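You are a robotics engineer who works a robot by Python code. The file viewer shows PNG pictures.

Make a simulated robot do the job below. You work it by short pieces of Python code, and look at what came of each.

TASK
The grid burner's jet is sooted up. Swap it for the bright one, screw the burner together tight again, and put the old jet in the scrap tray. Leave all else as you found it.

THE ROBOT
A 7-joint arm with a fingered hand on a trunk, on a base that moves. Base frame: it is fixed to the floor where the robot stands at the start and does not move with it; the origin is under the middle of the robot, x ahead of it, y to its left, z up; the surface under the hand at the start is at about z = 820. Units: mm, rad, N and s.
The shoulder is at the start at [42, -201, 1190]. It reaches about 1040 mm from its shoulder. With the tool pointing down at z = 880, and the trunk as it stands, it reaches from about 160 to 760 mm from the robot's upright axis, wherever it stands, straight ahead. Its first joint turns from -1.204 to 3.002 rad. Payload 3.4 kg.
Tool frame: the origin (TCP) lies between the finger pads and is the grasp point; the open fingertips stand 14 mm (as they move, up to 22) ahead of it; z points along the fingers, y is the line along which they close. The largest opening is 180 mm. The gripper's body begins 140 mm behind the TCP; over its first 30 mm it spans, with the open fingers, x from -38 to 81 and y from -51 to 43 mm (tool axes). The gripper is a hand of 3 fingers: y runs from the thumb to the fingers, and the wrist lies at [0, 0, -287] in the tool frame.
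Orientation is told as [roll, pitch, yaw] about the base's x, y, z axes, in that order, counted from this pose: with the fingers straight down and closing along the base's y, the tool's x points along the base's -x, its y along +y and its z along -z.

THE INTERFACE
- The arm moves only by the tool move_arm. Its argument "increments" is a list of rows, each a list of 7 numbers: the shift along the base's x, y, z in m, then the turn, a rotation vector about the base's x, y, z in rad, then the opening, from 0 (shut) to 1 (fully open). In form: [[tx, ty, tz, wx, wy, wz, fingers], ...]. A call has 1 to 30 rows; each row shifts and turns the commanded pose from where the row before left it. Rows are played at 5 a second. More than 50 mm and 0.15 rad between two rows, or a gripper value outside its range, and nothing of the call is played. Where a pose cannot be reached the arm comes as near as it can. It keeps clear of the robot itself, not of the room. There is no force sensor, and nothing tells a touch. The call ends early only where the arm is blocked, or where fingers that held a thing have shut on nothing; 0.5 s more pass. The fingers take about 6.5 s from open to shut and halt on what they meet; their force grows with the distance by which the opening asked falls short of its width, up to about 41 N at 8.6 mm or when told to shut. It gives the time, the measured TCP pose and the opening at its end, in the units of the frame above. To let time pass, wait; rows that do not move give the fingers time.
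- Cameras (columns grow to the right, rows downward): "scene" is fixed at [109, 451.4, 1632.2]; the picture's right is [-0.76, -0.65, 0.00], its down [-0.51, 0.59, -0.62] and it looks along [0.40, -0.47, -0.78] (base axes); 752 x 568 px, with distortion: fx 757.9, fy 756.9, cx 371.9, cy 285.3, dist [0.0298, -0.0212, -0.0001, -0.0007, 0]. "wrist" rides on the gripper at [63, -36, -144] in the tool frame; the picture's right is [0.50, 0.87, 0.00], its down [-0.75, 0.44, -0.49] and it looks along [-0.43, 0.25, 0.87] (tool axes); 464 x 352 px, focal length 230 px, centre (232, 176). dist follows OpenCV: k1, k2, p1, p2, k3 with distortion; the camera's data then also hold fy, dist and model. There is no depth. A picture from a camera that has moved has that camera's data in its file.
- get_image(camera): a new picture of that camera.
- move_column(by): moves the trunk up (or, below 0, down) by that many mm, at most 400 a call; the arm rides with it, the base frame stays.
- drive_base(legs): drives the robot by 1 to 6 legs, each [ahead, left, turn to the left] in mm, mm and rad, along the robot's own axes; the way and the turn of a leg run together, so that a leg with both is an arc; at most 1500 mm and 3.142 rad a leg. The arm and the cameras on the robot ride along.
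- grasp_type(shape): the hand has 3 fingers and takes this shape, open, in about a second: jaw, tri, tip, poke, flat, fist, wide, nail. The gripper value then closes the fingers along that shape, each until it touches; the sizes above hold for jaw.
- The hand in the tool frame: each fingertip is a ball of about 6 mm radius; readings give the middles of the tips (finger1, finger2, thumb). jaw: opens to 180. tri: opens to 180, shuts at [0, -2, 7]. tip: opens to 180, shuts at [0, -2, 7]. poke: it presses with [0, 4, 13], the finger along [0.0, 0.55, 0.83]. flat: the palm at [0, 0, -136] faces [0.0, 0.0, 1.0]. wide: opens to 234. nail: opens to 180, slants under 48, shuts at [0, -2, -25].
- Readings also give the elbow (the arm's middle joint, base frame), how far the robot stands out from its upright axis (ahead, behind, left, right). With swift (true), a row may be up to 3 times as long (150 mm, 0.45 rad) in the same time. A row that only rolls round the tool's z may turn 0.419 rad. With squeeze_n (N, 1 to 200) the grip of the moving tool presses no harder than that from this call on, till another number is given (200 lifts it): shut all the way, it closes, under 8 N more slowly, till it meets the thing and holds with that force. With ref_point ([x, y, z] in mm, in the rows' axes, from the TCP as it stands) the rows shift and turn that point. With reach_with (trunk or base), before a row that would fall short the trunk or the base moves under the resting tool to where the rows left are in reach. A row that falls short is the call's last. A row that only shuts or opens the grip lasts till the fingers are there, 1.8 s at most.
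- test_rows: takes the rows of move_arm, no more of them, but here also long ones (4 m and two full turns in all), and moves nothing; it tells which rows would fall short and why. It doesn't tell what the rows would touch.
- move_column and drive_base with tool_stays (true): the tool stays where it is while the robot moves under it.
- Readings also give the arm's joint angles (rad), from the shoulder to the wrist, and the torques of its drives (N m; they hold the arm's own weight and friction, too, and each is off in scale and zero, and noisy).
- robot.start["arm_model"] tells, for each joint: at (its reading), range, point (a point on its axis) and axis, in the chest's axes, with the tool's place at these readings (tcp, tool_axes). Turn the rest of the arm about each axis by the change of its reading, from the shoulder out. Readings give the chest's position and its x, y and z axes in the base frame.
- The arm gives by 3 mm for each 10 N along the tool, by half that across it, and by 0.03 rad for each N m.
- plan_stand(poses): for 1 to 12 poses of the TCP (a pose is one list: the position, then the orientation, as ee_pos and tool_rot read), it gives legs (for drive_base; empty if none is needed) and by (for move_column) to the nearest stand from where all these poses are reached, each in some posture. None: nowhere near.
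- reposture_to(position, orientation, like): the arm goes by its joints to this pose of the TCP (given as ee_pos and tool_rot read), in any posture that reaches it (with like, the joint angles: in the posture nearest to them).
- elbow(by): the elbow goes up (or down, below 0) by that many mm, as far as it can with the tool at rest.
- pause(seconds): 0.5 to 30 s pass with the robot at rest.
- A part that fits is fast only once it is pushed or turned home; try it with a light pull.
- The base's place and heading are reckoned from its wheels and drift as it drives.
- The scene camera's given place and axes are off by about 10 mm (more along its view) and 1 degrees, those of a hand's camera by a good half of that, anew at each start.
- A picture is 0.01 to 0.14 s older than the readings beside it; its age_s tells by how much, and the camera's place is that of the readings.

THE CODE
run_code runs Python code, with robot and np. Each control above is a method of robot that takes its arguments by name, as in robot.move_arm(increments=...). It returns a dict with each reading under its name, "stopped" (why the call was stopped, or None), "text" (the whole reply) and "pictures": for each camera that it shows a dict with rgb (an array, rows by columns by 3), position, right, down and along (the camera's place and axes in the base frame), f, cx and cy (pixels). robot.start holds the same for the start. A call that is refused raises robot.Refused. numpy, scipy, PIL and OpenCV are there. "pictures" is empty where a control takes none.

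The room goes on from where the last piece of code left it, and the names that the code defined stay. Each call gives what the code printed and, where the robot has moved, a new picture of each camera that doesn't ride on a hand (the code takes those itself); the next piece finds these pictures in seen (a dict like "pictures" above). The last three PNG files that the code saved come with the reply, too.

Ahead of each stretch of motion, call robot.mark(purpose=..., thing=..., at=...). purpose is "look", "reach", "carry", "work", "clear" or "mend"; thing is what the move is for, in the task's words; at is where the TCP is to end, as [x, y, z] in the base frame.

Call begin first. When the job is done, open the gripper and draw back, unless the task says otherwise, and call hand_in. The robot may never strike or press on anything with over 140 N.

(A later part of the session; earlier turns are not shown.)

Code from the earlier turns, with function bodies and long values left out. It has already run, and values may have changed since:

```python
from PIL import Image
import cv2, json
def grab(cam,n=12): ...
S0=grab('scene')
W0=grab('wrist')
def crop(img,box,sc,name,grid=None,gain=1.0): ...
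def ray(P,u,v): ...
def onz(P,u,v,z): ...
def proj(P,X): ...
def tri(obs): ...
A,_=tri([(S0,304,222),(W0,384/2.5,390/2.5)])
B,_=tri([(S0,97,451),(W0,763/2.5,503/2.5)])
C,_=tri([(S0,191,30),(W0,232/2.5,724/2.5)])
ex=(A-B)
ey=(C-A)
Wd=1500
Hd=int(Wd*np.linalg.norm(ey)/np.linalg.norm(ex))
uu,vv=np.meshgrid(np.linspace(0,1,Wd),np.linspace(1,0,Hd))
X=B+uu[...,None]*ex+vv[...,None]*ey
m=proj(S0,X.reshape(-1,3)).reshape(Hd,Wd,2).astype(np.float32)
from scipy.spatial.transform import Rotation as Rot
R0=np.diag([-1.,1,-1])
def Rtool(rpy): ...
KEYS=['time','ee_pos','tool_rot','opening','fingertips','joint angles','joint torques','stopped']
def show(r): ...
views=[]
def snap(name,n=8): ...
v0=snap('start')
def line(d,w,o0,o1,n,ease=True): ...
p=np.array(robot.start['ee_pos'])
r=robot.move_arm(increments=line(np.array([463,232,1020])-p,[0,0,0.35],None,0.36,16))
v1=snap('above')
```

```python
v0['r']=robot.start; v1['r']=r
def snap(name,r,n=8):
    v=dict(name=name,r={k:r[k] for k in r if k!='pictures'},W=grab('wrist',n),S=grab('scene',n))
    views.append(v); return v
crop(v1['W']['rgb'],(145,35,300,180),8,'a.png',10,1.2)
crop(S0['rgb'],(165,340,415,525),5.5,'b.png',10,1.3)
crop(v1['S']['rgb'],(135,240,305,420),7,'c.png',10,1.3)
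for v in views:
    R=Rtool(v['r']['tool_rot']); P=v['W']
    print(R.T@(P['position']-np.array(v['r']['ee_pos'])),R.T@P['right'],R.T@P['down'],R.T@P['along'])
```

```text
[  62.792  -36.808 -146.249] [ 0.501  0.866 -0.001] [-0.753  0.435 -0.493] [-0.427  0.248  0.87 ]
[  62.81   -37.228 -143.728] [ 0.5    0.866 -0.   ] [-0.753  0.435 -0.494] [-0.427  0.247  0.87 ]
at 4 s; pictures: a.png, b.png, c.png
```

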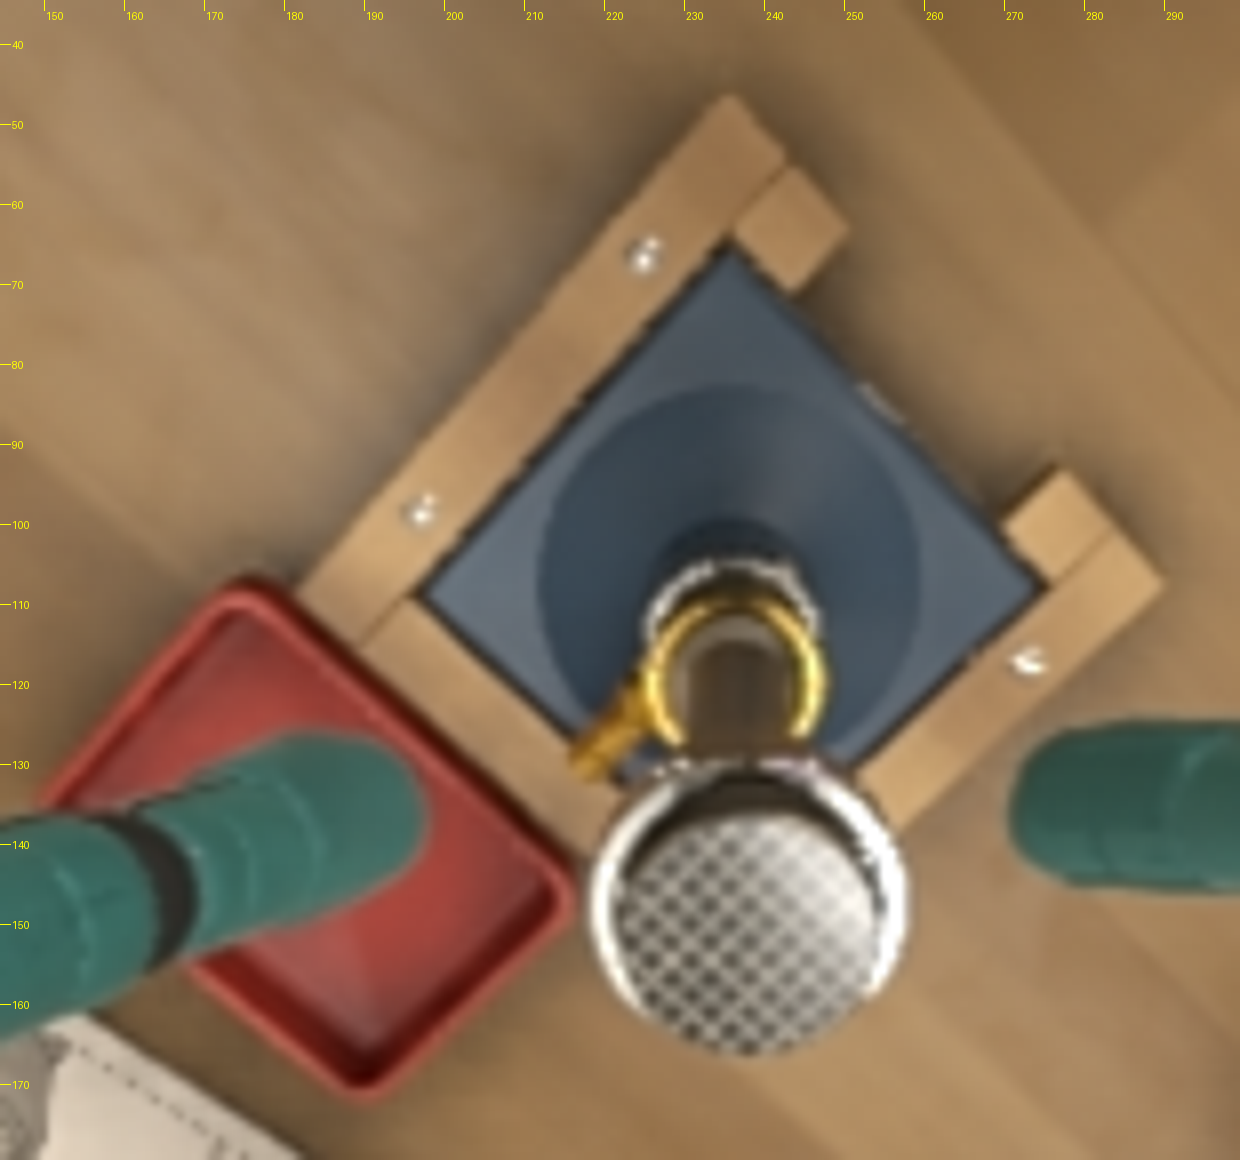

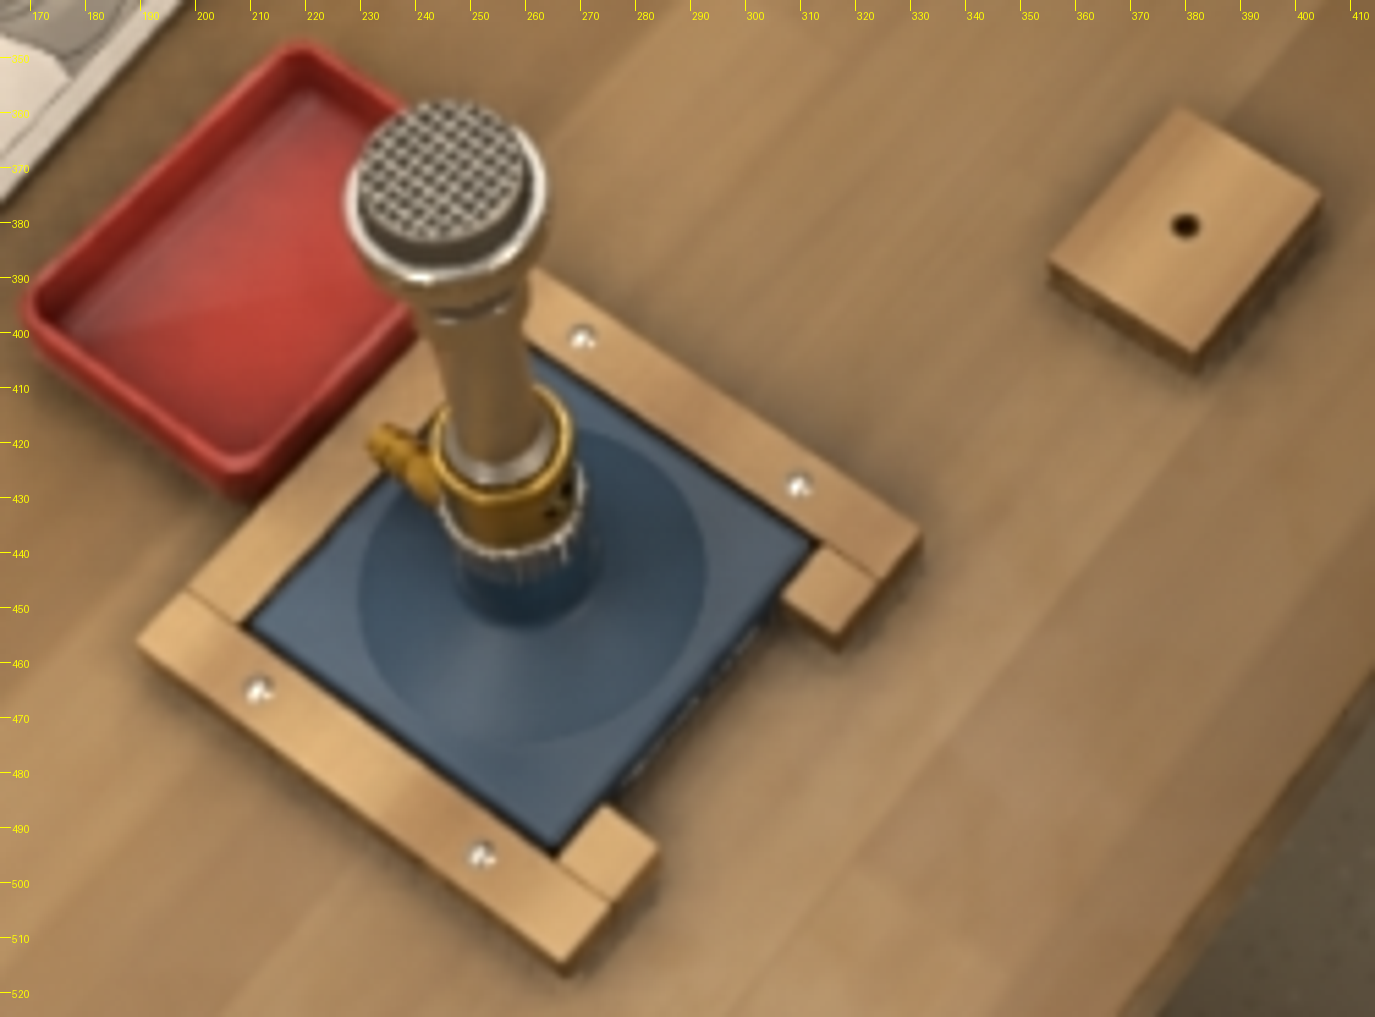

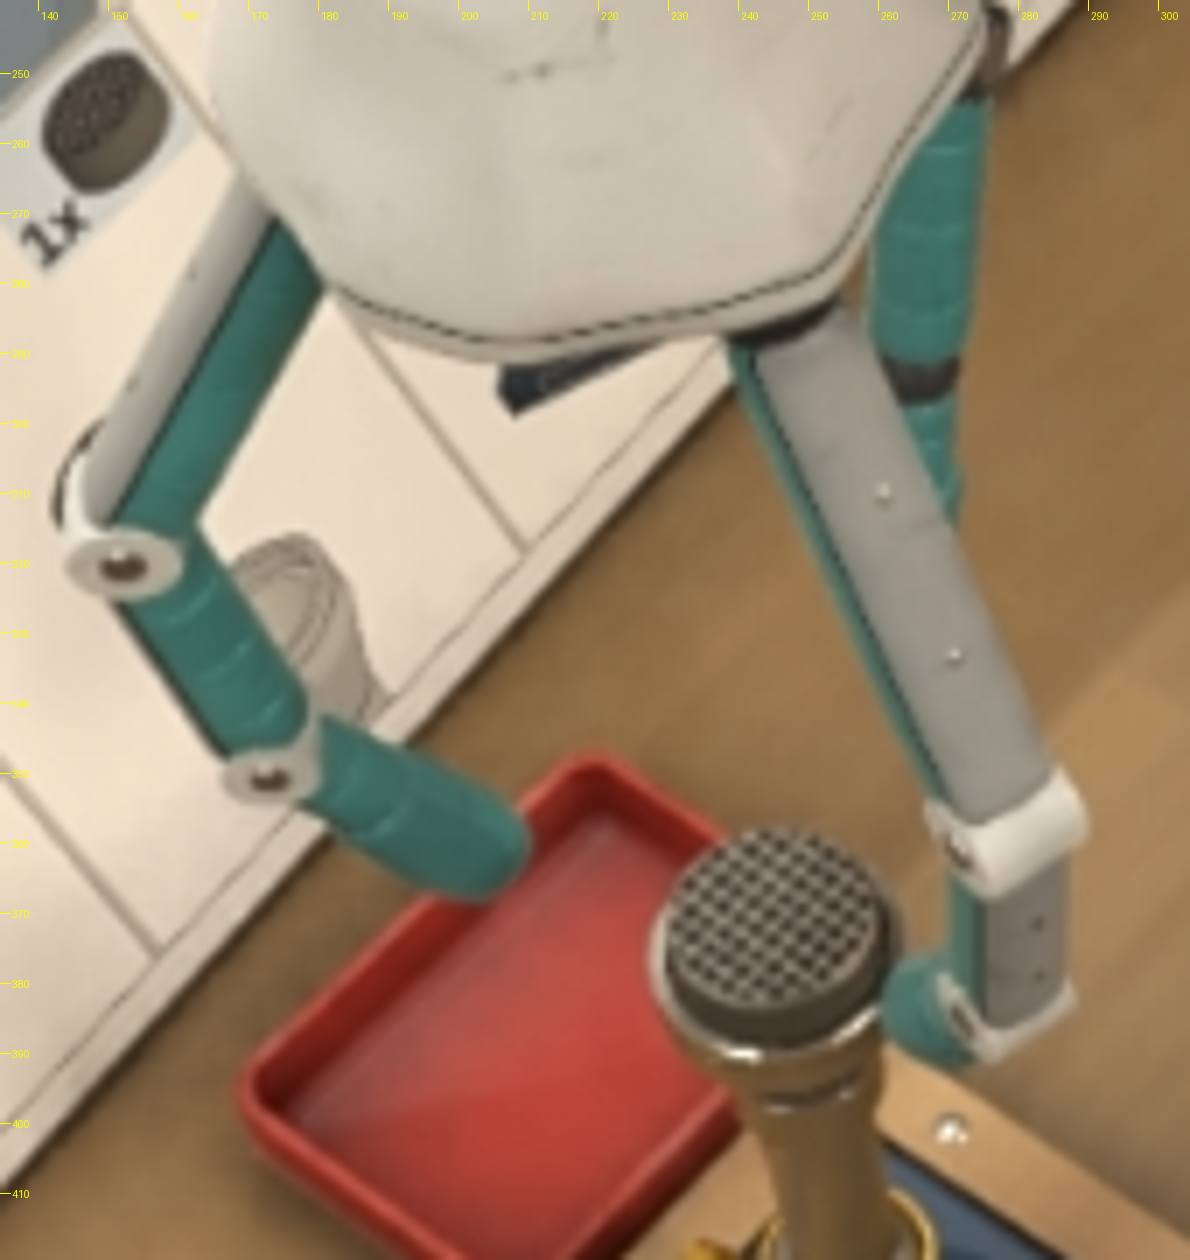

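```python
from scipy.optimize import least_squares
def cv(box,sc,d): return {k:(box[0]+x/sc-0.5,box[1]+y/sc-0.5) for k,(x,y) in d.items()}
OBS={}
OBS['S']=cv((165,340),5.5,dict(sA=(582,337),sB=(798,485),sC=(259,690),sD=(481,855),fB=(921,531),fC=(136,640),fD=(563,964),gD=(658,848),gB=(836,636),iB=(819,544),iC=(241,624),iD=(555,859),hole=(1185,225),bA=(1181,104),bB=(1322,194),bD=(1193,352),bC=(1047,259),grid=(441,170)))
OBS['S'].update(ohole=(485.3,258.8),jet=(432.8,297.5))
OBS[1]=cv((145,35),8,dict(sA=(421,511),sB=(645,254),sD=(1028,660),fB=(730,91),fD=(1166,583),gD=(1063,466),gB=(850,228),iB=(729,235),iA=(413,596),iD=(1050,587),grid=(745,932)))
OBS[0]=cv((235,65),9,dict(sA=(356,691),sB=(477,489),sD=(808,644),fB=(506,365),fD=(901,562),fC=(648,930),iB=(531,457),iA=(362,744),iD=(812,593),iC=(636,864),hole=(175,194),bB=(120,63),bD=(309,157),bC=(231,320),bA=(44,229),grid=(800,965)))
OBS[0].update(ohole=(143.5,26.3),jet=(186.3,63.0))
# poster plane, rectified in each view
def rect(P,O,ex,ey,w,h,res):
    uu,vv=np.meshgrid(np.arange(int(w/res))*res,np.arange(int(h/res))*res)
    X=O+uu[...,None]*ex+vv[...,None]*ey
    m=proj(P,X.reshape(-1,3)).reshape(*uu.shape,2).astype(np.float32)
    return cv2.remap(P['rgb'].astype(np.float32),m[...,0],m[...,1],cv2.INTER_CUBIC)
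crop(S0['rgb'],(0,20,320,460),3.3,'a.png',20,1.2)
```

```text
at 4 s; pictures: a.png
```

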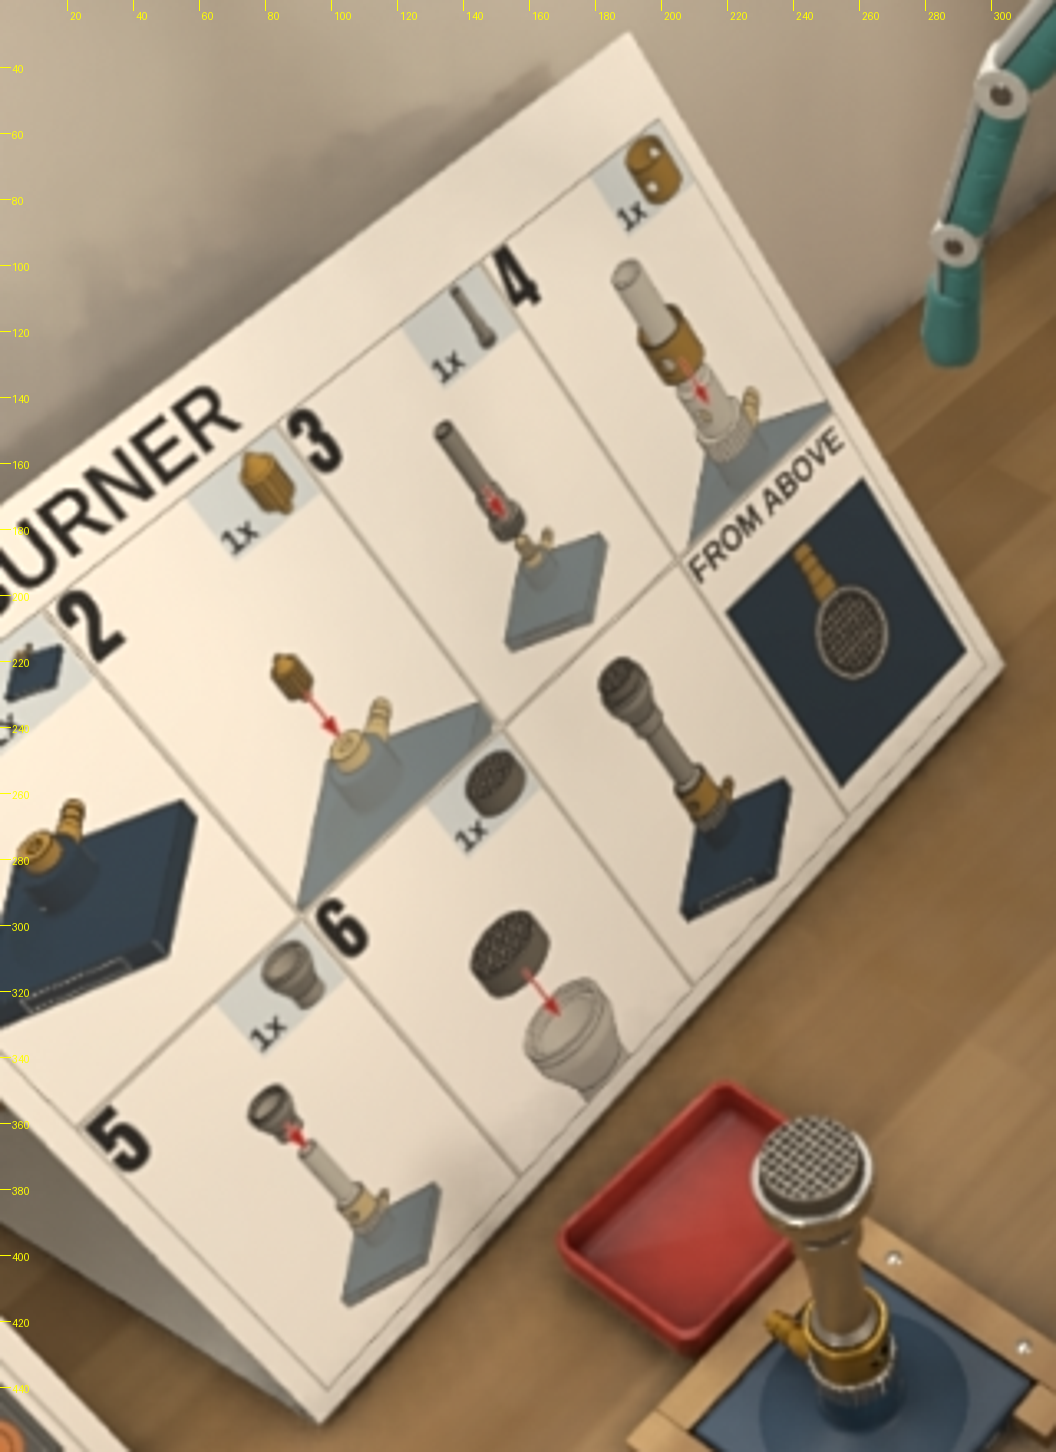

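```python
OBS['S'].update(cv((0,20),3.3,dict(pA=(1005,664),pB=(320,1425),q1=(841,789),q2=(967,651),q3=(863,477),q4=(725,610),x1=(680,560),x3=(299,913),ji=(268,483),gi=(510,953))))
OBS[0].update(cv((0,0),3,dict(pA=(457,464),pB=(915,604),q1=(575,519),q2=(467,489),q3=(425,587),q4=(546,620),x1=(540,658),x3=(796,723),ji=(656,864),gi=(742,631))))
OBS[1].update(cv((0,0),3,dict(pB=(670,620),q1=(143,315),gi=(373,577),bC=(566,43))))
# fingertip observations: (view, cam, finger idx, u, v)
TIPS=[(1,'W',2,145+355/8-.5,35+810/8-.5),(1,'W',0,145+1085/8-.5,35+808/8-.5),(1,'W',1,234.2,200.3),
(1,'S',1,135+478/7-.5,240+846/7-.5),(1,'S',0,135+937/7-.5,240+1010/7-.5),
(0,'S',1,265+115/5-.5,614/5-.5),(0,'S',0,265+847/5-.5,1066/5-.5),(0,'S',2,265+968/5-.5,437/5-.5),
(0,'W',1,704/3-.5,740/3-.5)]
def adj(P,d):
    Q=dict(P); M=np.stack([P['right'],P['down'],P['along']],1)
    U,_,Vt=np.linalg.svd(M); M=U@Vt
    Q['position']=np.array(P['position'])+M@d[:3]
    M=M@Rot.from_rotvec(d[3:6]).as_matrix()
    Q['right'],Q['down'],Q['along']=M.T
    return Q
LEVEL=[['fB','fC','fD','gD','gB','iA','iB','iC','iD'],['hole','bA','bB','bC','bD'],['sA','sB','sC','sD']]
SIG={}
CAL={}
def BA(verbose=True):
    names=sorted({k for o in OBS.values() for k in o if sum(k in q for q in OBS.values())>=2})
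    idx={k:i for i,k in enumerate(names)}
    vs=[k for k in OBS if k!='S']
    def cams(x):
        C={'S':adj(S0,x[:6])}
        for i,k in enumerate(vs): C[k]=adj(adj(views[k]['W'],x[12+6*i:18+6*i]),x[6:12])
        return C
    n0=12+6*len(vs)
    x0=np.zeros(n0)
    if 'x' in CAL: x0[:12]=CAL['x'][:12]
    C=cams(x0)
    X0=np.array([tri([(C[c],*OBS[c][k]) for c in OBS if k in OBS[c]])[0] for k in names])
    pre={c:([idx[k] for k in OBS[c] if k in idx],np.array([OBS[c][k] for k in OBS[c] if k in idx]),np.array([SIG.get(k,0.45) for k in OBS[c] if k in idx])) for c in OBS}
    def f(x):
        C=cams(x);X=x[n0:].reshape(-1,3);res=[]
        for c in OBS:
            ii,uv,sg=pre[c]
            res.append(((proj(C[c],X[ii])-uv)/sg[:,None]).ravel())
        for vi,cam,fi,u,v in TIPS:
            r=views[vi]['r'];T=np.array(r['ee_pos'])+Rtool(r['tool_rot'])@np.array(r['fingertips'][fi])
            P=C['S'] if cam=='S' else adj(views[vi]['W'],x[6:12])
            res.append((proj(P,T)-(u,v))/1.5)
        for L in LEVEL:
            z=X[[idx[k] for k in L if k in idx],2]; res.append((z-z.mean())/0.2)
        res+= [x[:3]/[8,8,14],x[3:6]/0.012,x[6:9]/4,x[9:12]/0.008]
        for i in range(len(vs)): res+=[x[12+6*i:15+6*i]/0.7,x[15+6*i:18+6*i]/0.002]
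        return np.concatenate(res)
    sol=least_squares(f,np.r_[x0,X0.ravel()],loss='soft_l1',f_scale=2,x_scale='jac')
    x=sol.x;CAL.update(x=x,C=cams(x),X=dict(zip(names,x[n0:].reshape(-1,3))))
    sd=np.sqrt(np.diag(np.linalg.pinv(sol.jac.T@sol.jac)))
    if verbose:
        print('rms',np.sqrt(np.mean(f(x)**2)))
        print('scene',x[:3],x[3:6]*1e3,'sd',sd[:3],sd[3:6]*1e3);print('wrist',x[6:9],x[9:12]*1e3,'sd',sd[6:9],sd[9:12]*1e3)
        for i,k in enumerate(vs): print(k,x[12+6*i:15+6*i],x[15+6*i:18+6*i]*1e3)
BA()
for k,X in CAL['X'].items(): print(k,X,[np.round(proj(CAL['C'][c],X)-OBS[c][k],1) for c in OBS if k in OBS[c]])
for vi,cam,fi,u,v in TIPS:
    r_=views[vi]['r'];T=np.array(r_['ee_pos'])+Rtool(r_['tool_rot'])@np.array(r_['fingertips'][fi])
    print(vi,cam,fi,proj(CAL['C']['S'] if cam=='S' else adj(views[vi]['W'],CAL['x'][6:12]),T)-(u,v))
```

```text
rms 0.49093217199135164
scene [-6.293 -1.315  9.455] [ -9.35    2.126 -11.495] sd [3.656 3.415 2.44 ] [4.727 5.136 3.171]
wrist [ -0.554   1.653 -11.208] [-1.083 -5.611  5.23 ] sd [0.912 0.968 1.392] [4.069 3.756 4.539]
1 [-0.183 -0.079 -0.424] [-0.063  0.236 -0.596]
0 [-0.083  0.022  0.094] [ 0.058 -0.952  0.922]
bA [437.731  59.242 829.699] [array([-0.1,  0. ]), array([-0.1, -0.1])]
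bB [398.896  56.34  829.696] [array([-0.,  0.]), array([-0., -0.])]
bC [433.329 109.182 829.703] [array([-0. ,  0.3]), array([-0.4, -0. ]), array([ 0.3, -0. ])]
bD [394.531 105.03  829.682] [array([ 0.1, -0.1]), array([0.2, 0.2])]
fB [410.278 174.237 828.269] [array([ 0.1, -0.1]), array([-0.1, -0.2]), array([0.5, 0.6])]
fC [514.573 298.504 828.316] [array([-0.1,  0.1]), array([-0.4, -0.2])]
fD [399.771 288.354 828.292] [array([-0.1, -0.1]), array([0.2, 0. ]), array([-0.2, -0.2])]
gB [407.546 203.304 828.282] [array([-0.2, -0.1]), array([ 0.2, -0.2])]
gD [402.502 259.201 828.271] [array([ 0.2, -0.2]), array([0.2, 0.3])]
gi [664.154 211.631 886.074] [array([0.2, 0.2]), array([-0.1,  0.3]), array([-0.2, -0.1])]
grid [461.682 235.709 992.077] [array([-0.1,  0. ]), array([-0. , -0.1]), array([0.1, 0.2])]
hole [416.45   82.277 829.689] [array([ 0.1, -0. ]), array([0.1, 0.1])]
iA [508.253 198.812 828.292] [array([ 0. , -0.1]), array([0. , 0.1])]
iB [424.314 190.745 828.304] [array([-0.1,  0. ]), array([-0.1,  0.1]), array([-0.1, -0.3])]
iC [500.913 282.148 828.33 ] [array([-0. ,  0.3]), array([-0.8, -0.1])]
iD [416.576 274.606 828.287] [array([-0.3, -0.1]), array([ 0. , -0.2]), array([ 0.2, -0.3])]
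jet [445.863 -58.071 831.275] [array([-0., -0.]), array([ 0. , -0.1])]
ji [ 759.532  191.944 1044.868] [array([-0.1, -0.1]), array([ 0.1, -0.2])]
ohole [ 427.733 -147.808  844.423] [array([0.1, 0. ]), array([0. , 0.1])]
pA [674.522 -50.707 821.212] [array([0.1, 0.1]), array([-0.1,  0.2])]
pB [600.482 362.57  822.933] [array([0.1, 0.1]), array([0.1, 0.1]), array([-0.2,  0.2])]
q1 [665.386  53.461 837.101] [array([ 0.1, -0.1]), array([ 0.2, -0.2]), array([-0.1,  0.5])]
q2 [680.081 -34.354 838.957] [array([-0.1, -0.1]), array([ 0.1, -0.2])]
q3 [723.875 -26.826 917.572] [array([-0.1, -0.1]), array([ 0.1, -0.2])]
q4 [706.932  62.569 920.263] [array([0.1, 0.1]), array([-0.1,  0.2])]
sA [496.617 188.913 828.086] [array([0.1, 0.1]), array([-0.1,  0.1]), array([0., 0.])]
sB [437.189 183.728 828.094] [array([-0.1,  0. ]), array([-0. ,  0.1]), array([-0.1, -0.4])]
sD [427.99  283.429 828.071] [array([ 0.1, -0.1]), array([-0. ,  0.1]), array([ 0.2, -0.1])]
x1 [720.21   69.059 944.049] [array([-0.2, -0.2]), array([ 0.2, -0.5])]
x3 [683.344 267.881 949.04 ] [array([0.2, 0.3]), array([-0.3,  1.3])]
1 W 2 [0.32  0.369]
1 W 0 [-0.067  0.606]
1 W 1 [ 0.681 -0.24 ]
1 S 1 [ 0.578 -0.227]
1 S 0 [-2.    -1.081]
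0 S 1 [1.201 0.672]
0 S 0 [ 0.422 -0.758]
0 S 2 [ 0.102 -0.343]
0 W 1 [ 0.024 -0.548]
at 4 s; pictures: none, as the robot has not moved
```

```python
from PIL import ImageDraw
AX=np.array([462.2,236.2])
def zon(P,u,v,ax):
    o,d=ray(P,u,v); t=((ax-o[:2])@d[:2])/(d[:2]@d[:2]); X=o+t*d; return X,t/P['f']
CS=CAL['C']['S'];C1=CAL['C'][1]
for nm,(x,y,wd) in dict(headrim=(360,303,368),collartop=(463,752,262),nuttop=(482,850,270),neck=(405,450,215),bossfoot=(511,975,275),disc=(517,1020,635)).items():
    X,s=zon(CS,210+x/10-.5,345+y/10-.5,AX);print(nm,X,wd/10*s*0.975)
for nm,(x,y,wd) in dict(headrim=(748,905,320),collartop=(735,685,188),nuttop=(733,640,178),disc=(729,575,385)).items():
    X,s=zon(C1,145+x/8-.5,35+y/8-.5,AX);print(nm,X,wd/8*s)
print('flask',onz(CS,393,205,830),onz(CS,393,237,825),tri([(CS,397.5,99),(CAL['C'][0],58,136)]))
print('tray',[onz(CS,*p,835) for p in [(219,347),(168,396),(207,427)]])
```

```text
headrim [461.906 235.729 983.689] 35.93476033246377
collartop [462.029 235.925 891.013] 28.274778778977357
nuttop [462.249 236.279 868.533] 29.824266433643988
neck [461.366 234.872 954.684] 21.677121395573643
bossfoot [462.272 236.316 838.116] 31.32945809292626
disc [462.535 236.74  827.029] 73.14914005238519
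headrim [461.72  236.566 983.08 ] 36.50111293721788
collartop [462.07  236.301 893.54 ] 30.11155787886762
nuttop [462.088 236.287 866.289] 31.05695590537969
disc [462.288 236.132 817.808] 77.04507361793493
flask [ 593.823 -152.897  830.   ] [ 556.678 -108.995  825.   ] (array([ 602.337, -161.234, 1012.091]), [1.72, 1.72])
tray [array([595.433, 180.181, 835.   ]), array([588.661, 266.07 , 835.   ]), array([523.485, 262.841, 835.   ])]
at 4 s; pictures: none, as the robot has not moved
```

```python
CAMT=np.array([63.,-36.4,-144.])
MC=np.array([[0.5,0.866,0],[-0.753,0.435,-0.4935],[-0.4273,0.2468,0.8697]]).T
U,_,Vt=np.linalg.svd(MC);MC=U@Vt
def campose(P):
    M=np.stack([P['right'],P['down'],P['along']],1);R=M@MC.T
    return P['position']-R@CAMT,Rot.from_matrix(R@R0).as_euler('xyz')
print(campose(v0['W']),campose(v1['W']))
cmd=dict(p=np.array([462.2,232.0,1022.0]),yaw=0.35)
LOG=[]
def go(rows,**kw):
    r=robot.move_arm(increments=rows,**kw)
    a=np.array(rows);cmd['p']=cmd['p']+a[:,:3].sum(0)*1000;cmd['yaw']+=a[:,5].sum()
    LOG.append((cmd['p'].copy(),cmd['yaw'],{k:r[k] for k in r if k!='pictures'}))
    print('cmd',cmd['p'],round(cmd['yaw'],3),'|',' '.join(f"{k}={r.get(k)}" for k in KEYS))
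    if r.get('stopped'): print(r['text'])
    return r
robot.mark(purpose='reach',thing='burner barrel',at=[462,236,919])
rows=line(np.array([462.1,236.2,919])-cmd['p'],[0,0,0],None,0.36,12)
for i in (9,10,11): rows[i][6]=0.17
r=go(rows+[[0,0,0,0,0,0,0.17]])
v2=snap('round tube',r);print(campose(v2['W']))
crop(v2['W']['rgb'],(130,60,340,300),5,'b.png',20,1.2)
crop(v2['S']['rgb'],(160,320,340,500),6,'c.png',20,1.3)
```

```text
(array([ 440.91 ,   45.024, 1184.348]), array([0.003, 0.003, 0.001])) (array([ 462.318,  231.726, 1021.836]), array([-0.005,  0.003,  0.346]))
cmd [462.1 236.2 919. ] 0.35 | time=7.5 ee_pos=[461.9, 235.7, 919.4] tool_rot=[-0.005, 0.003, 0.346] opening=30.5 fingertips=[[19.3, 11.0, 6.2], [-19.0, 11.5, 8.9], [0.3, -21.2, 7.5]] joint angles=[1.831, -0.148, -1.768, 1.232, -1.325, 1.426, 2.567] joint torques=[23.1, 1.79, 8.49, -2.5, 0.78, 0.07, 0.06] stopped=None
(array([462.434, 235.41 , 920.208]), array([-0.005,  0.004,  0.346]))
at 8 s; pictures: scene, b.png, c.png
```

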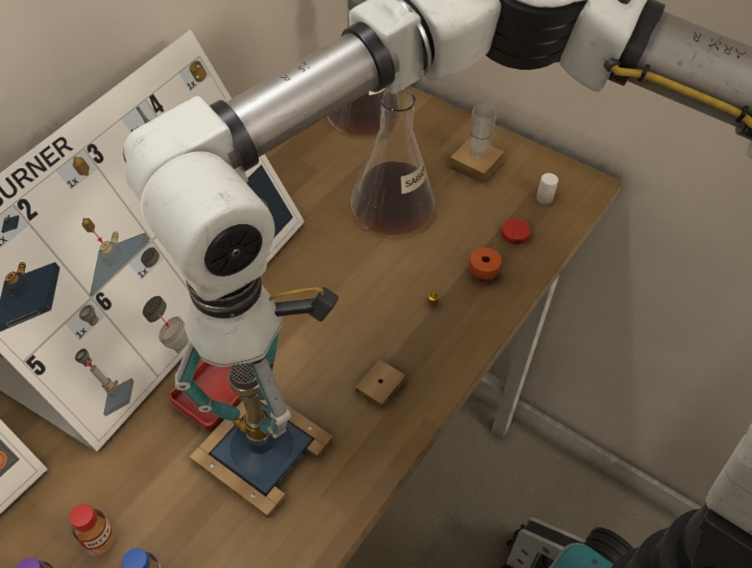

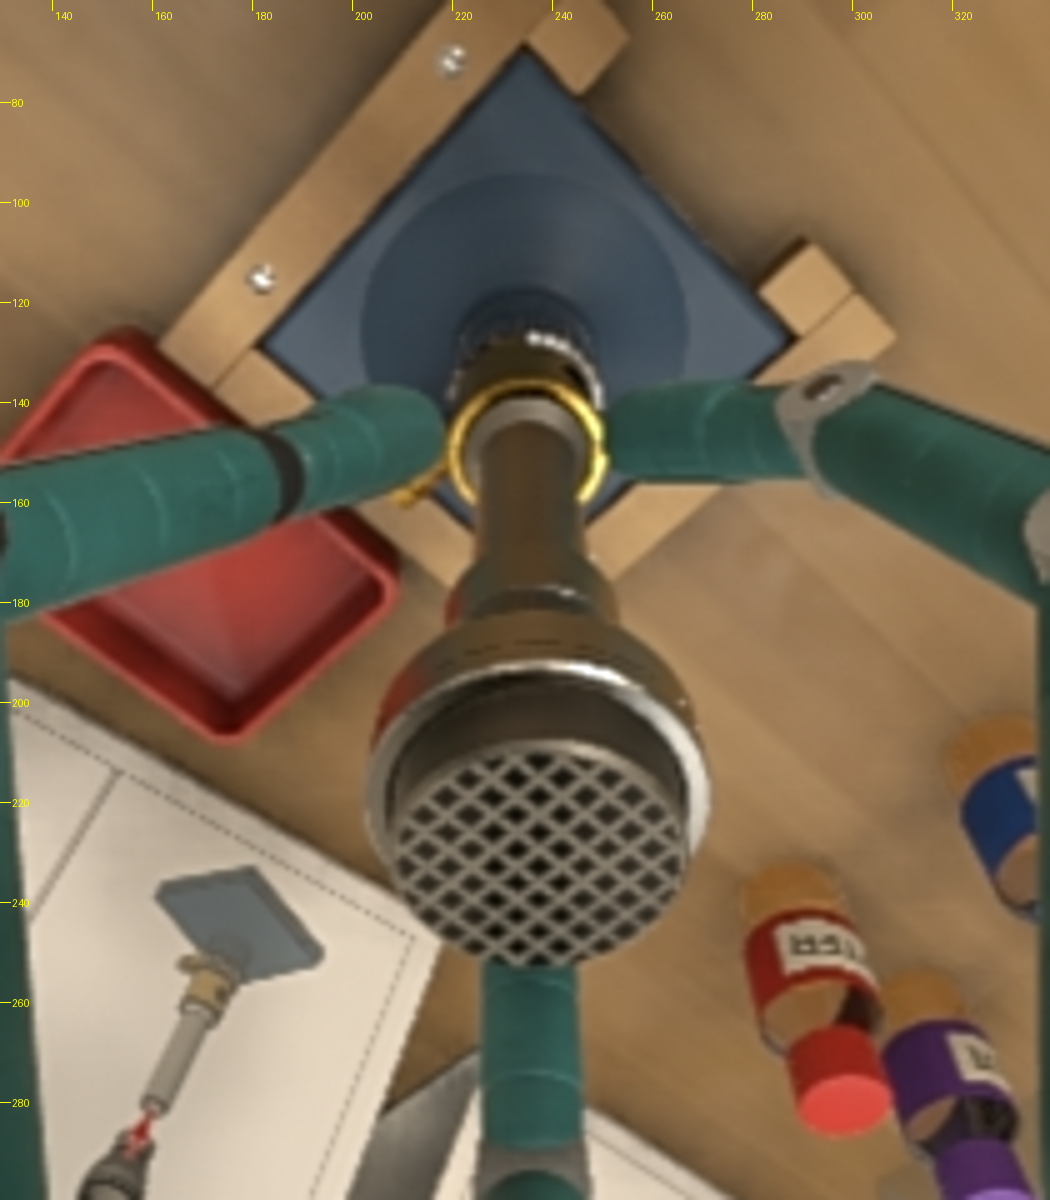

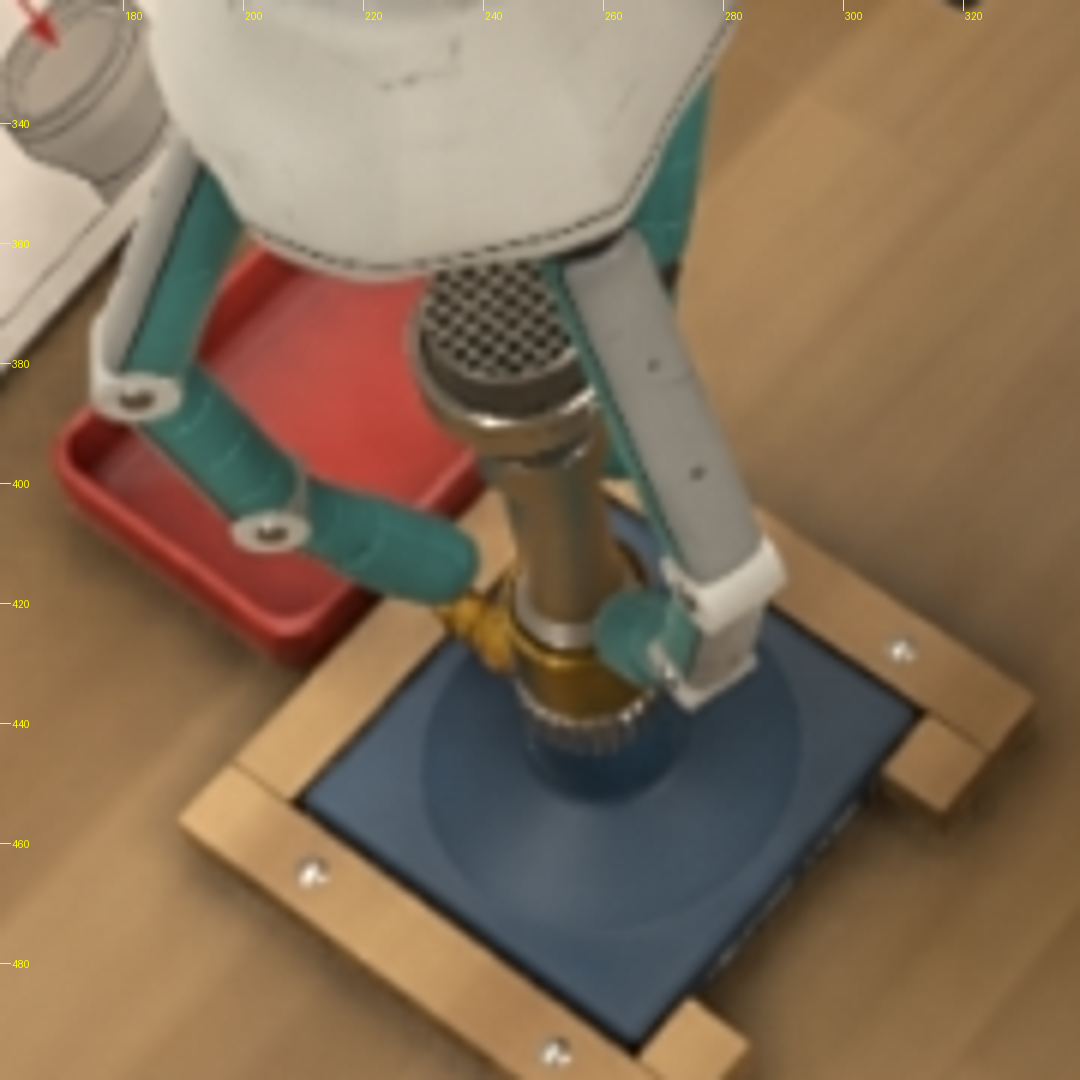

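```python
OBS[2]=cv((130,60),5,dict(sB=(452,61),sA=(261,278),iB=(525,40),iA=(255,346),iD=(799,339),fD=(897,335),gD=(812,242),gB=(630,37),grid=(541,845)))
r=go([[0,0,0,0,0,0,0.0]]*2)
v3=snap('gripped',r);print(campose(v3['W']))
crop(v3['W']['rgb'],(130,60,340,300),5,'b.png',20,1.2)
crop(v3['S']['rgb'],(160,320,340,500),6,'c.png',20,1.3)
```

```text
cmd [462.1 236.2 919. ] 0.35 | time=9.5 ee_pos=[462.3, 236.0, 918.2] tool_rot=[-0.003, 0.003, 0.346] opening=12.6 fingertips=[[10.8, 5.6, 7.0], [-9.4, 5.8, 7.8], [-0.1, -9.9, 5.1]] joint angles=[1.829, -0.148, -1.77, 1.232, -1.325, 1.426, 2.567] joint torques=[25.22, 1.15, 9.99, -3.27, 1.14, -0.16, 0.05] stopped=None
(array([461.677, 236.233, 919.065]), array([-0.003,  0.004,  0.348]))
at 10 s; pictures: scene, b.png, c.png
```

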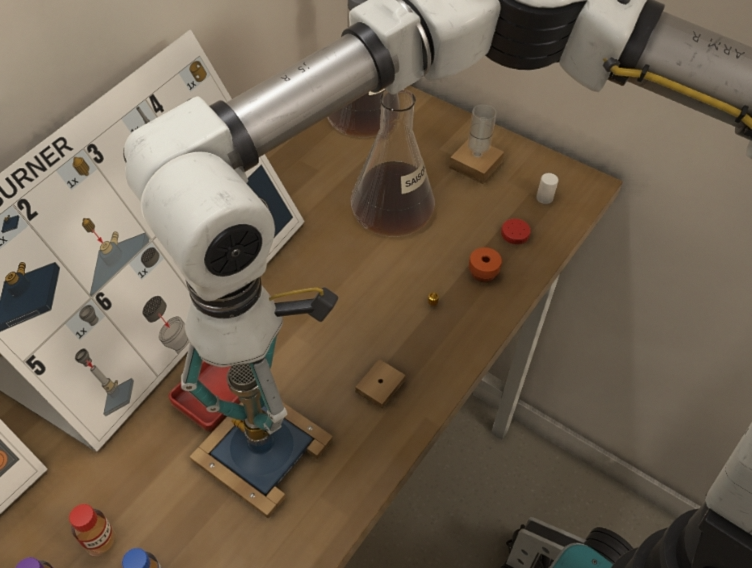

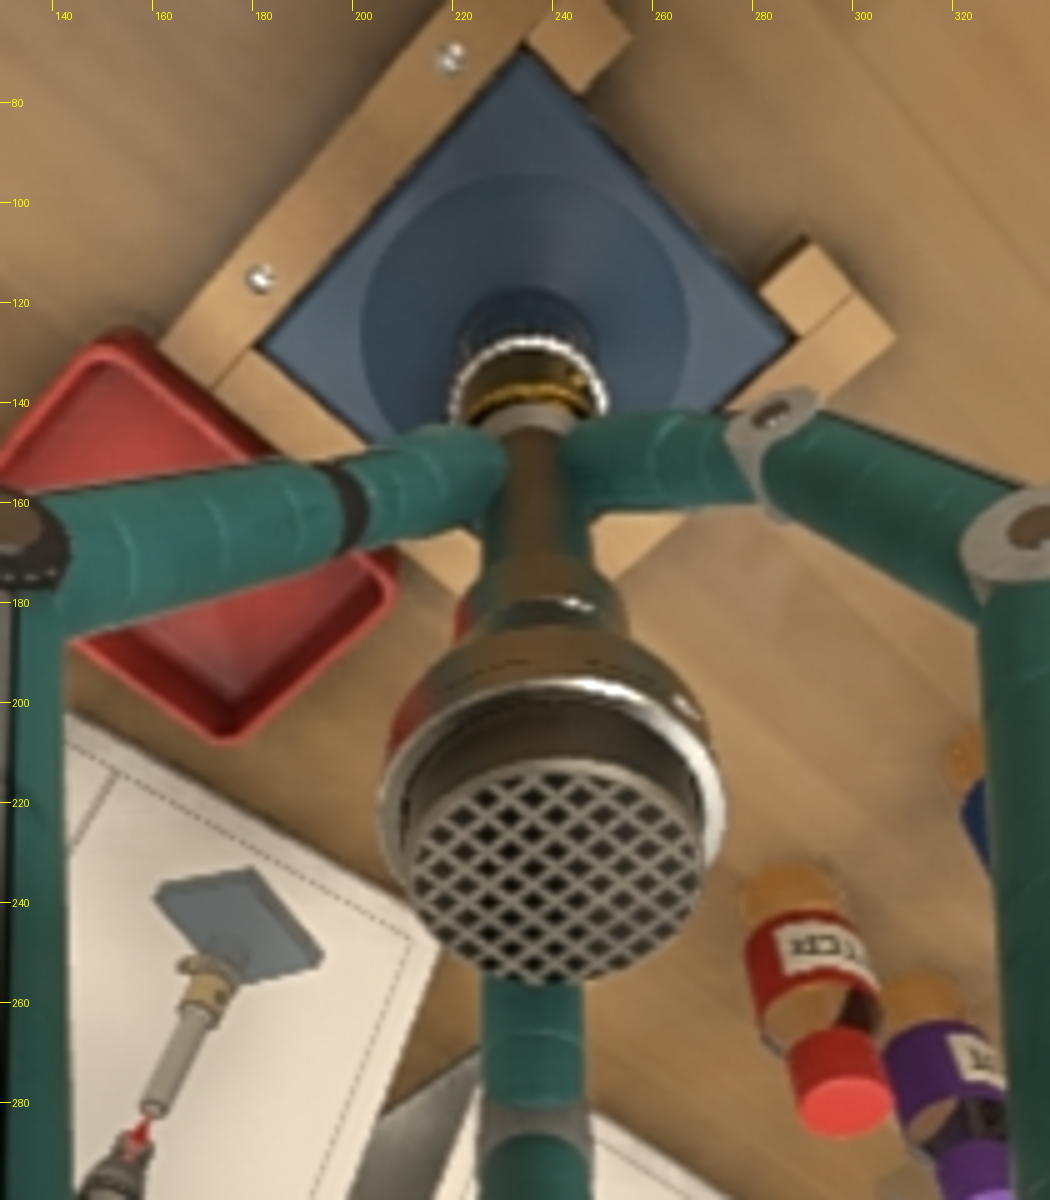

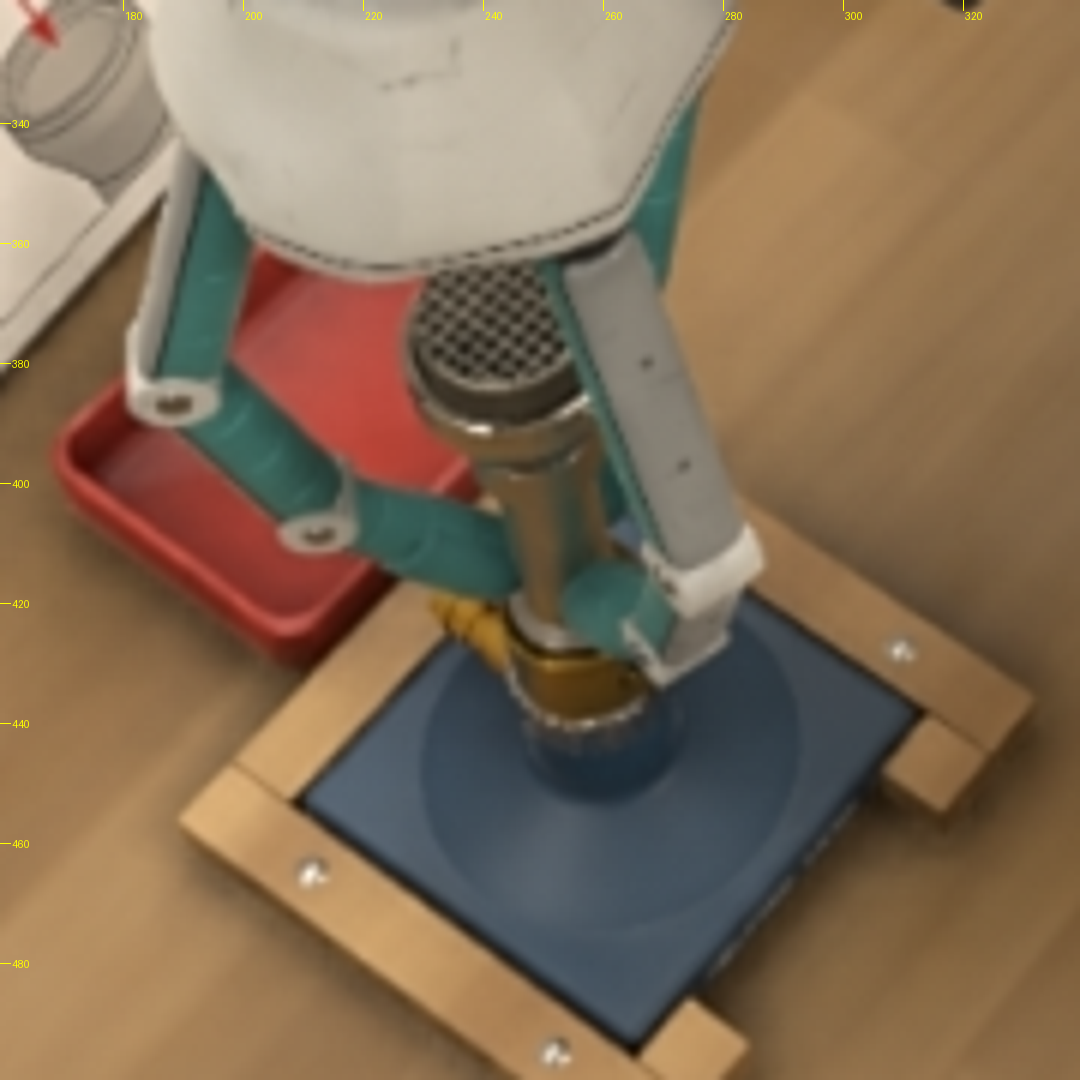

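```python
robot.mark(purpose='work',thing='burner barrel',at=[462,235,920])
def gc(yaw,g): # grip centre offset in base axes
    return Rtool([0,0,yaw])@np.array([g[0],g[1],0])
def screw(ang,n,centre,z1,g,grip=0.0,ease=False):
    rows=[];p=cmd['p'].copy();y0=cmd['yaw'];z0=p[2]
    t=np.linspace(0,1,n+1);s=(1-np.cos(np.pi*t))/2 if ease else t
    for i in range(1,n+1):
        q=np.r_[centre,z0+(z1-z0)*s[i]]-gc(y0+ang*s[i],g)
        rows.append([*((q-p)/1000).tolist(),0,0,float(ang*(s[i]-s[i-1])),grip]);p=q
    return rows
G=(0.1,1.2)
CEN=(cmd['p']+gc(cmd['yaw'],G))[:2]-np.array([0.1,1.5]);print(CEN)
r=go(screw(1.45,10,CEN,919.3,G))
v4=snap('turn1',r);print(campose(v4['W']))
crop(v4['W']['rgb'],(130,40,340,280),5,'b.png',20,1.2)
crop(v4['S']['rgb'],(160,320,340,500),6,'c.png',20,1.3)
```

```text
[461.495 235.793]
cmd [462.64  236.163 919.3  ] 1.8 | time=12.1 ee_pos=[463.3, 239.3, 921.1] tool_rot=[-0.004, -0.004, 1.801] opening=3.9 fingertips=[[-29.1, 3.0, -3.1], [-5.4, -12.2, 1.2], [-0.5, -6.0, 4.3]] joint angles=[1.78, -0.14, -1.698, 1.232, -1.403, 1.473, 1.126] joint torques=[24.96, 2.24, 8.75, -1.64, 1.21, 1.1, -0.04] stopped=None
(array([463.053, 238.488, 918.828]), array([-0.007, -0.001,  1.802]))
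at 12 s; pictures: scene, b.png, c.png
```

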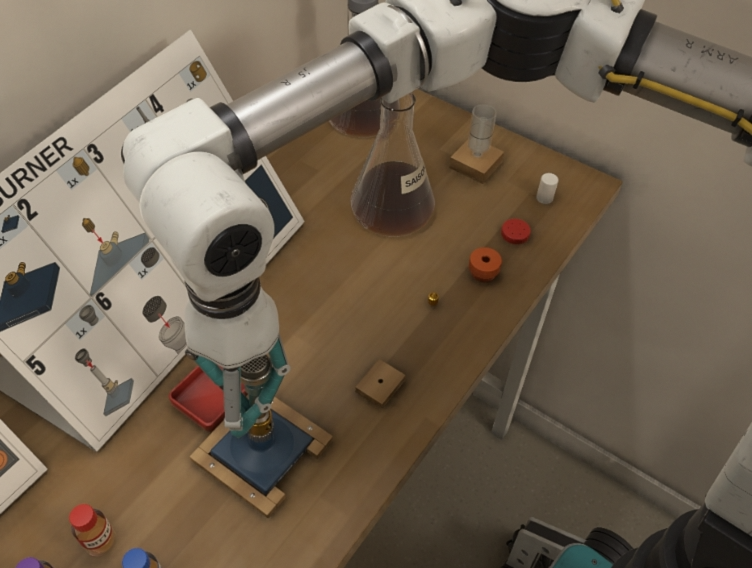

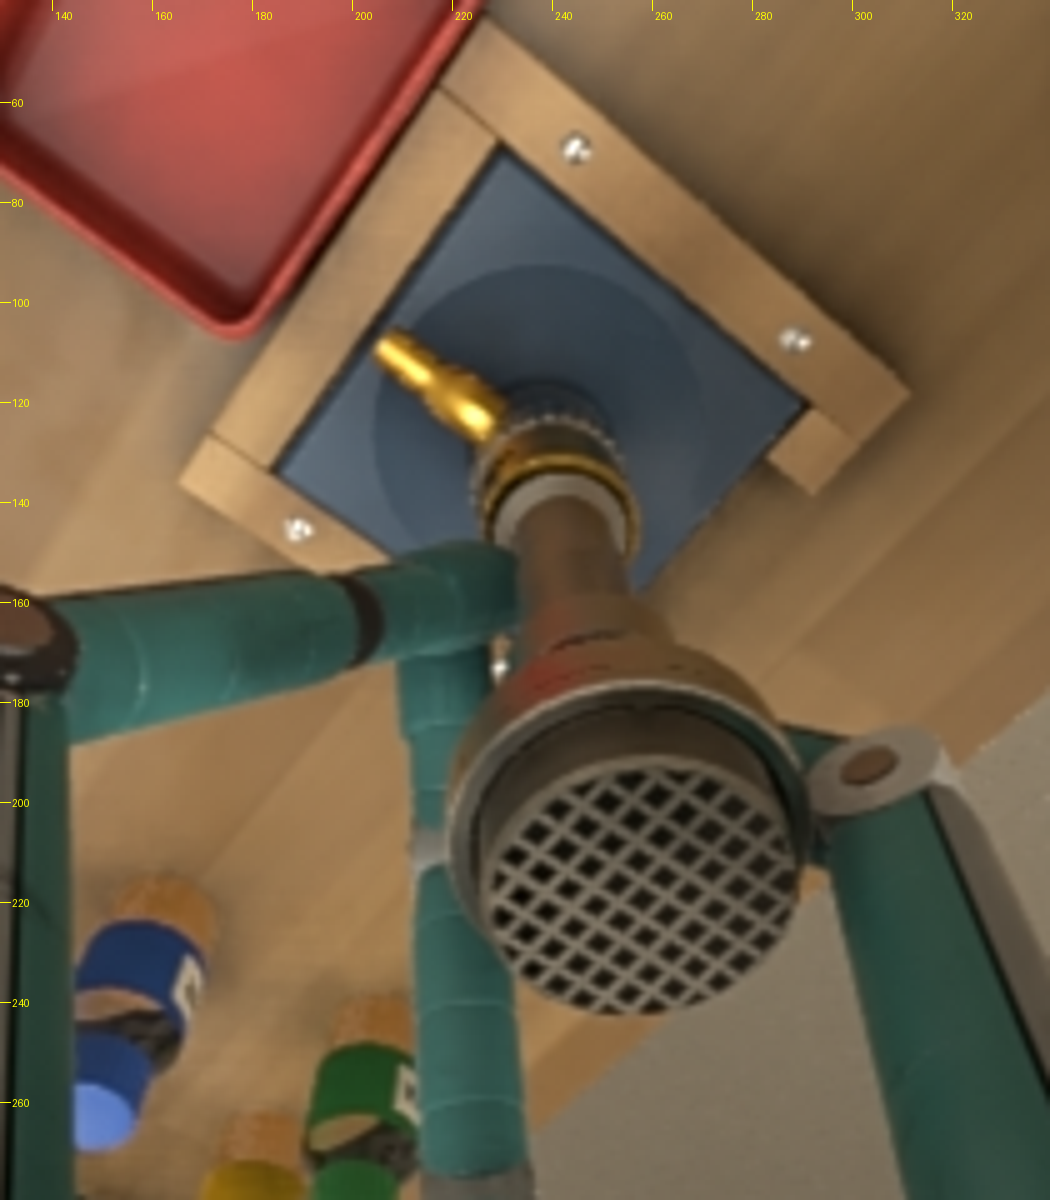

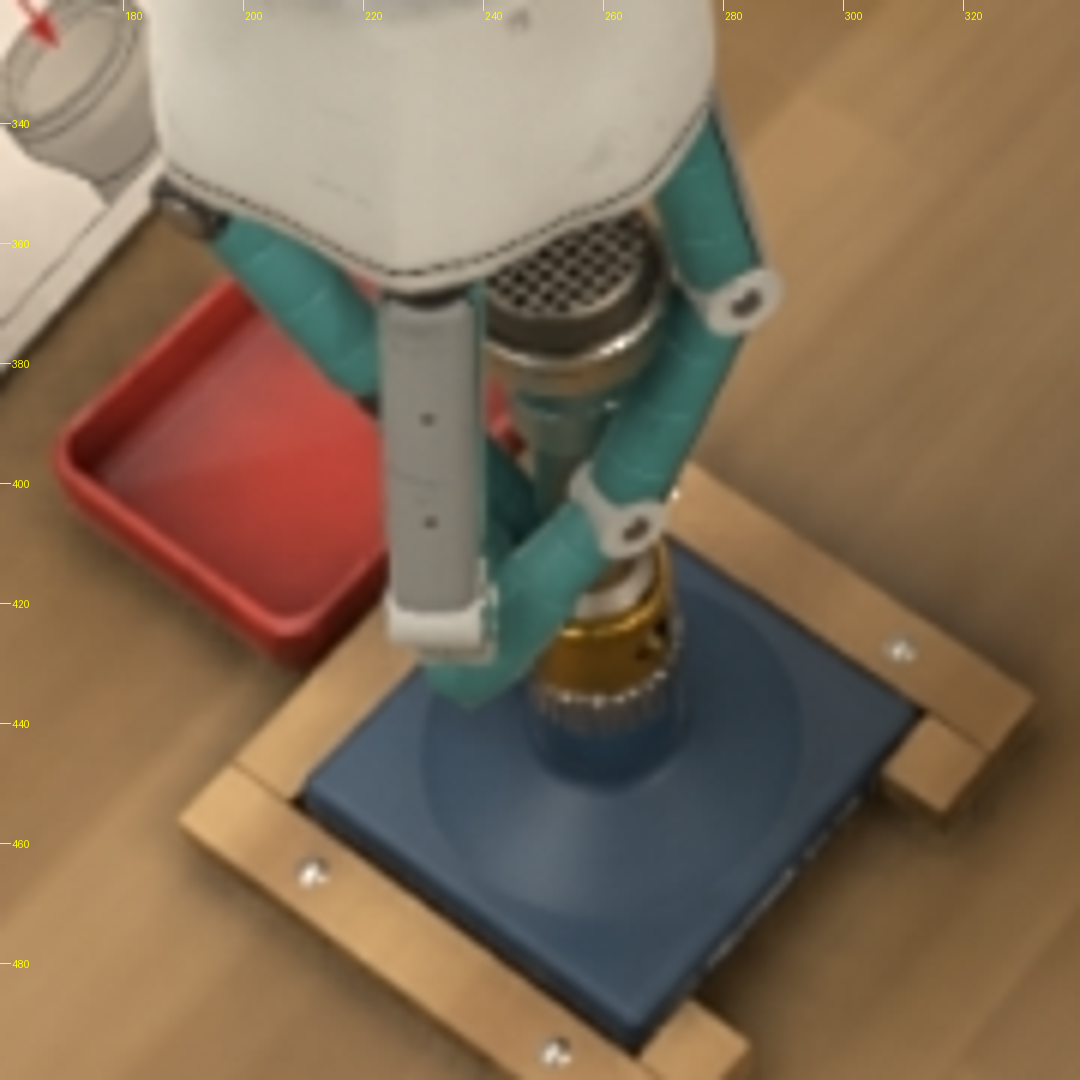

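```python
robot.mark(purpose='mend',thing='burner barrel',at=[462,236,919])
r=go([[0,0,0,0,0,0,0.36]]*2)
v5=snap('released',r);print(campose(v5['W']))
crop(v5['W']['rgb'],(0,0,464,352),3,'b.png',20,1.2)
crop(v5['S']['rgb'],(160,320,340,500),6,'c.png',20,1.3)
```

```text
cmd [462.64  236.163 919.3  ] 1.8 | time=14.7 ee_pos=[462.5, 237.7, 919.7] tool_rot=[0.003, 0.001, 1.8] opening=65.0 fingertips=[[33.4, 19.5, 6.6], [-32.7, 18.9, 6.8], [-0.7, -39.4, 6.8]] joint angles=[1.778, -0.141, -1.698, 1.227, -1.398, 1.48, 1.122] joint torques=[23.73, 1.32, 8.39, -2.59, 0.8, -0.05, 0.08] stopped=None
(array([463.011, 237.609, 918.649]), array([0.003, 0.001, 1.799]))
at 15 s; pictures: scene, b.png, c.png
```

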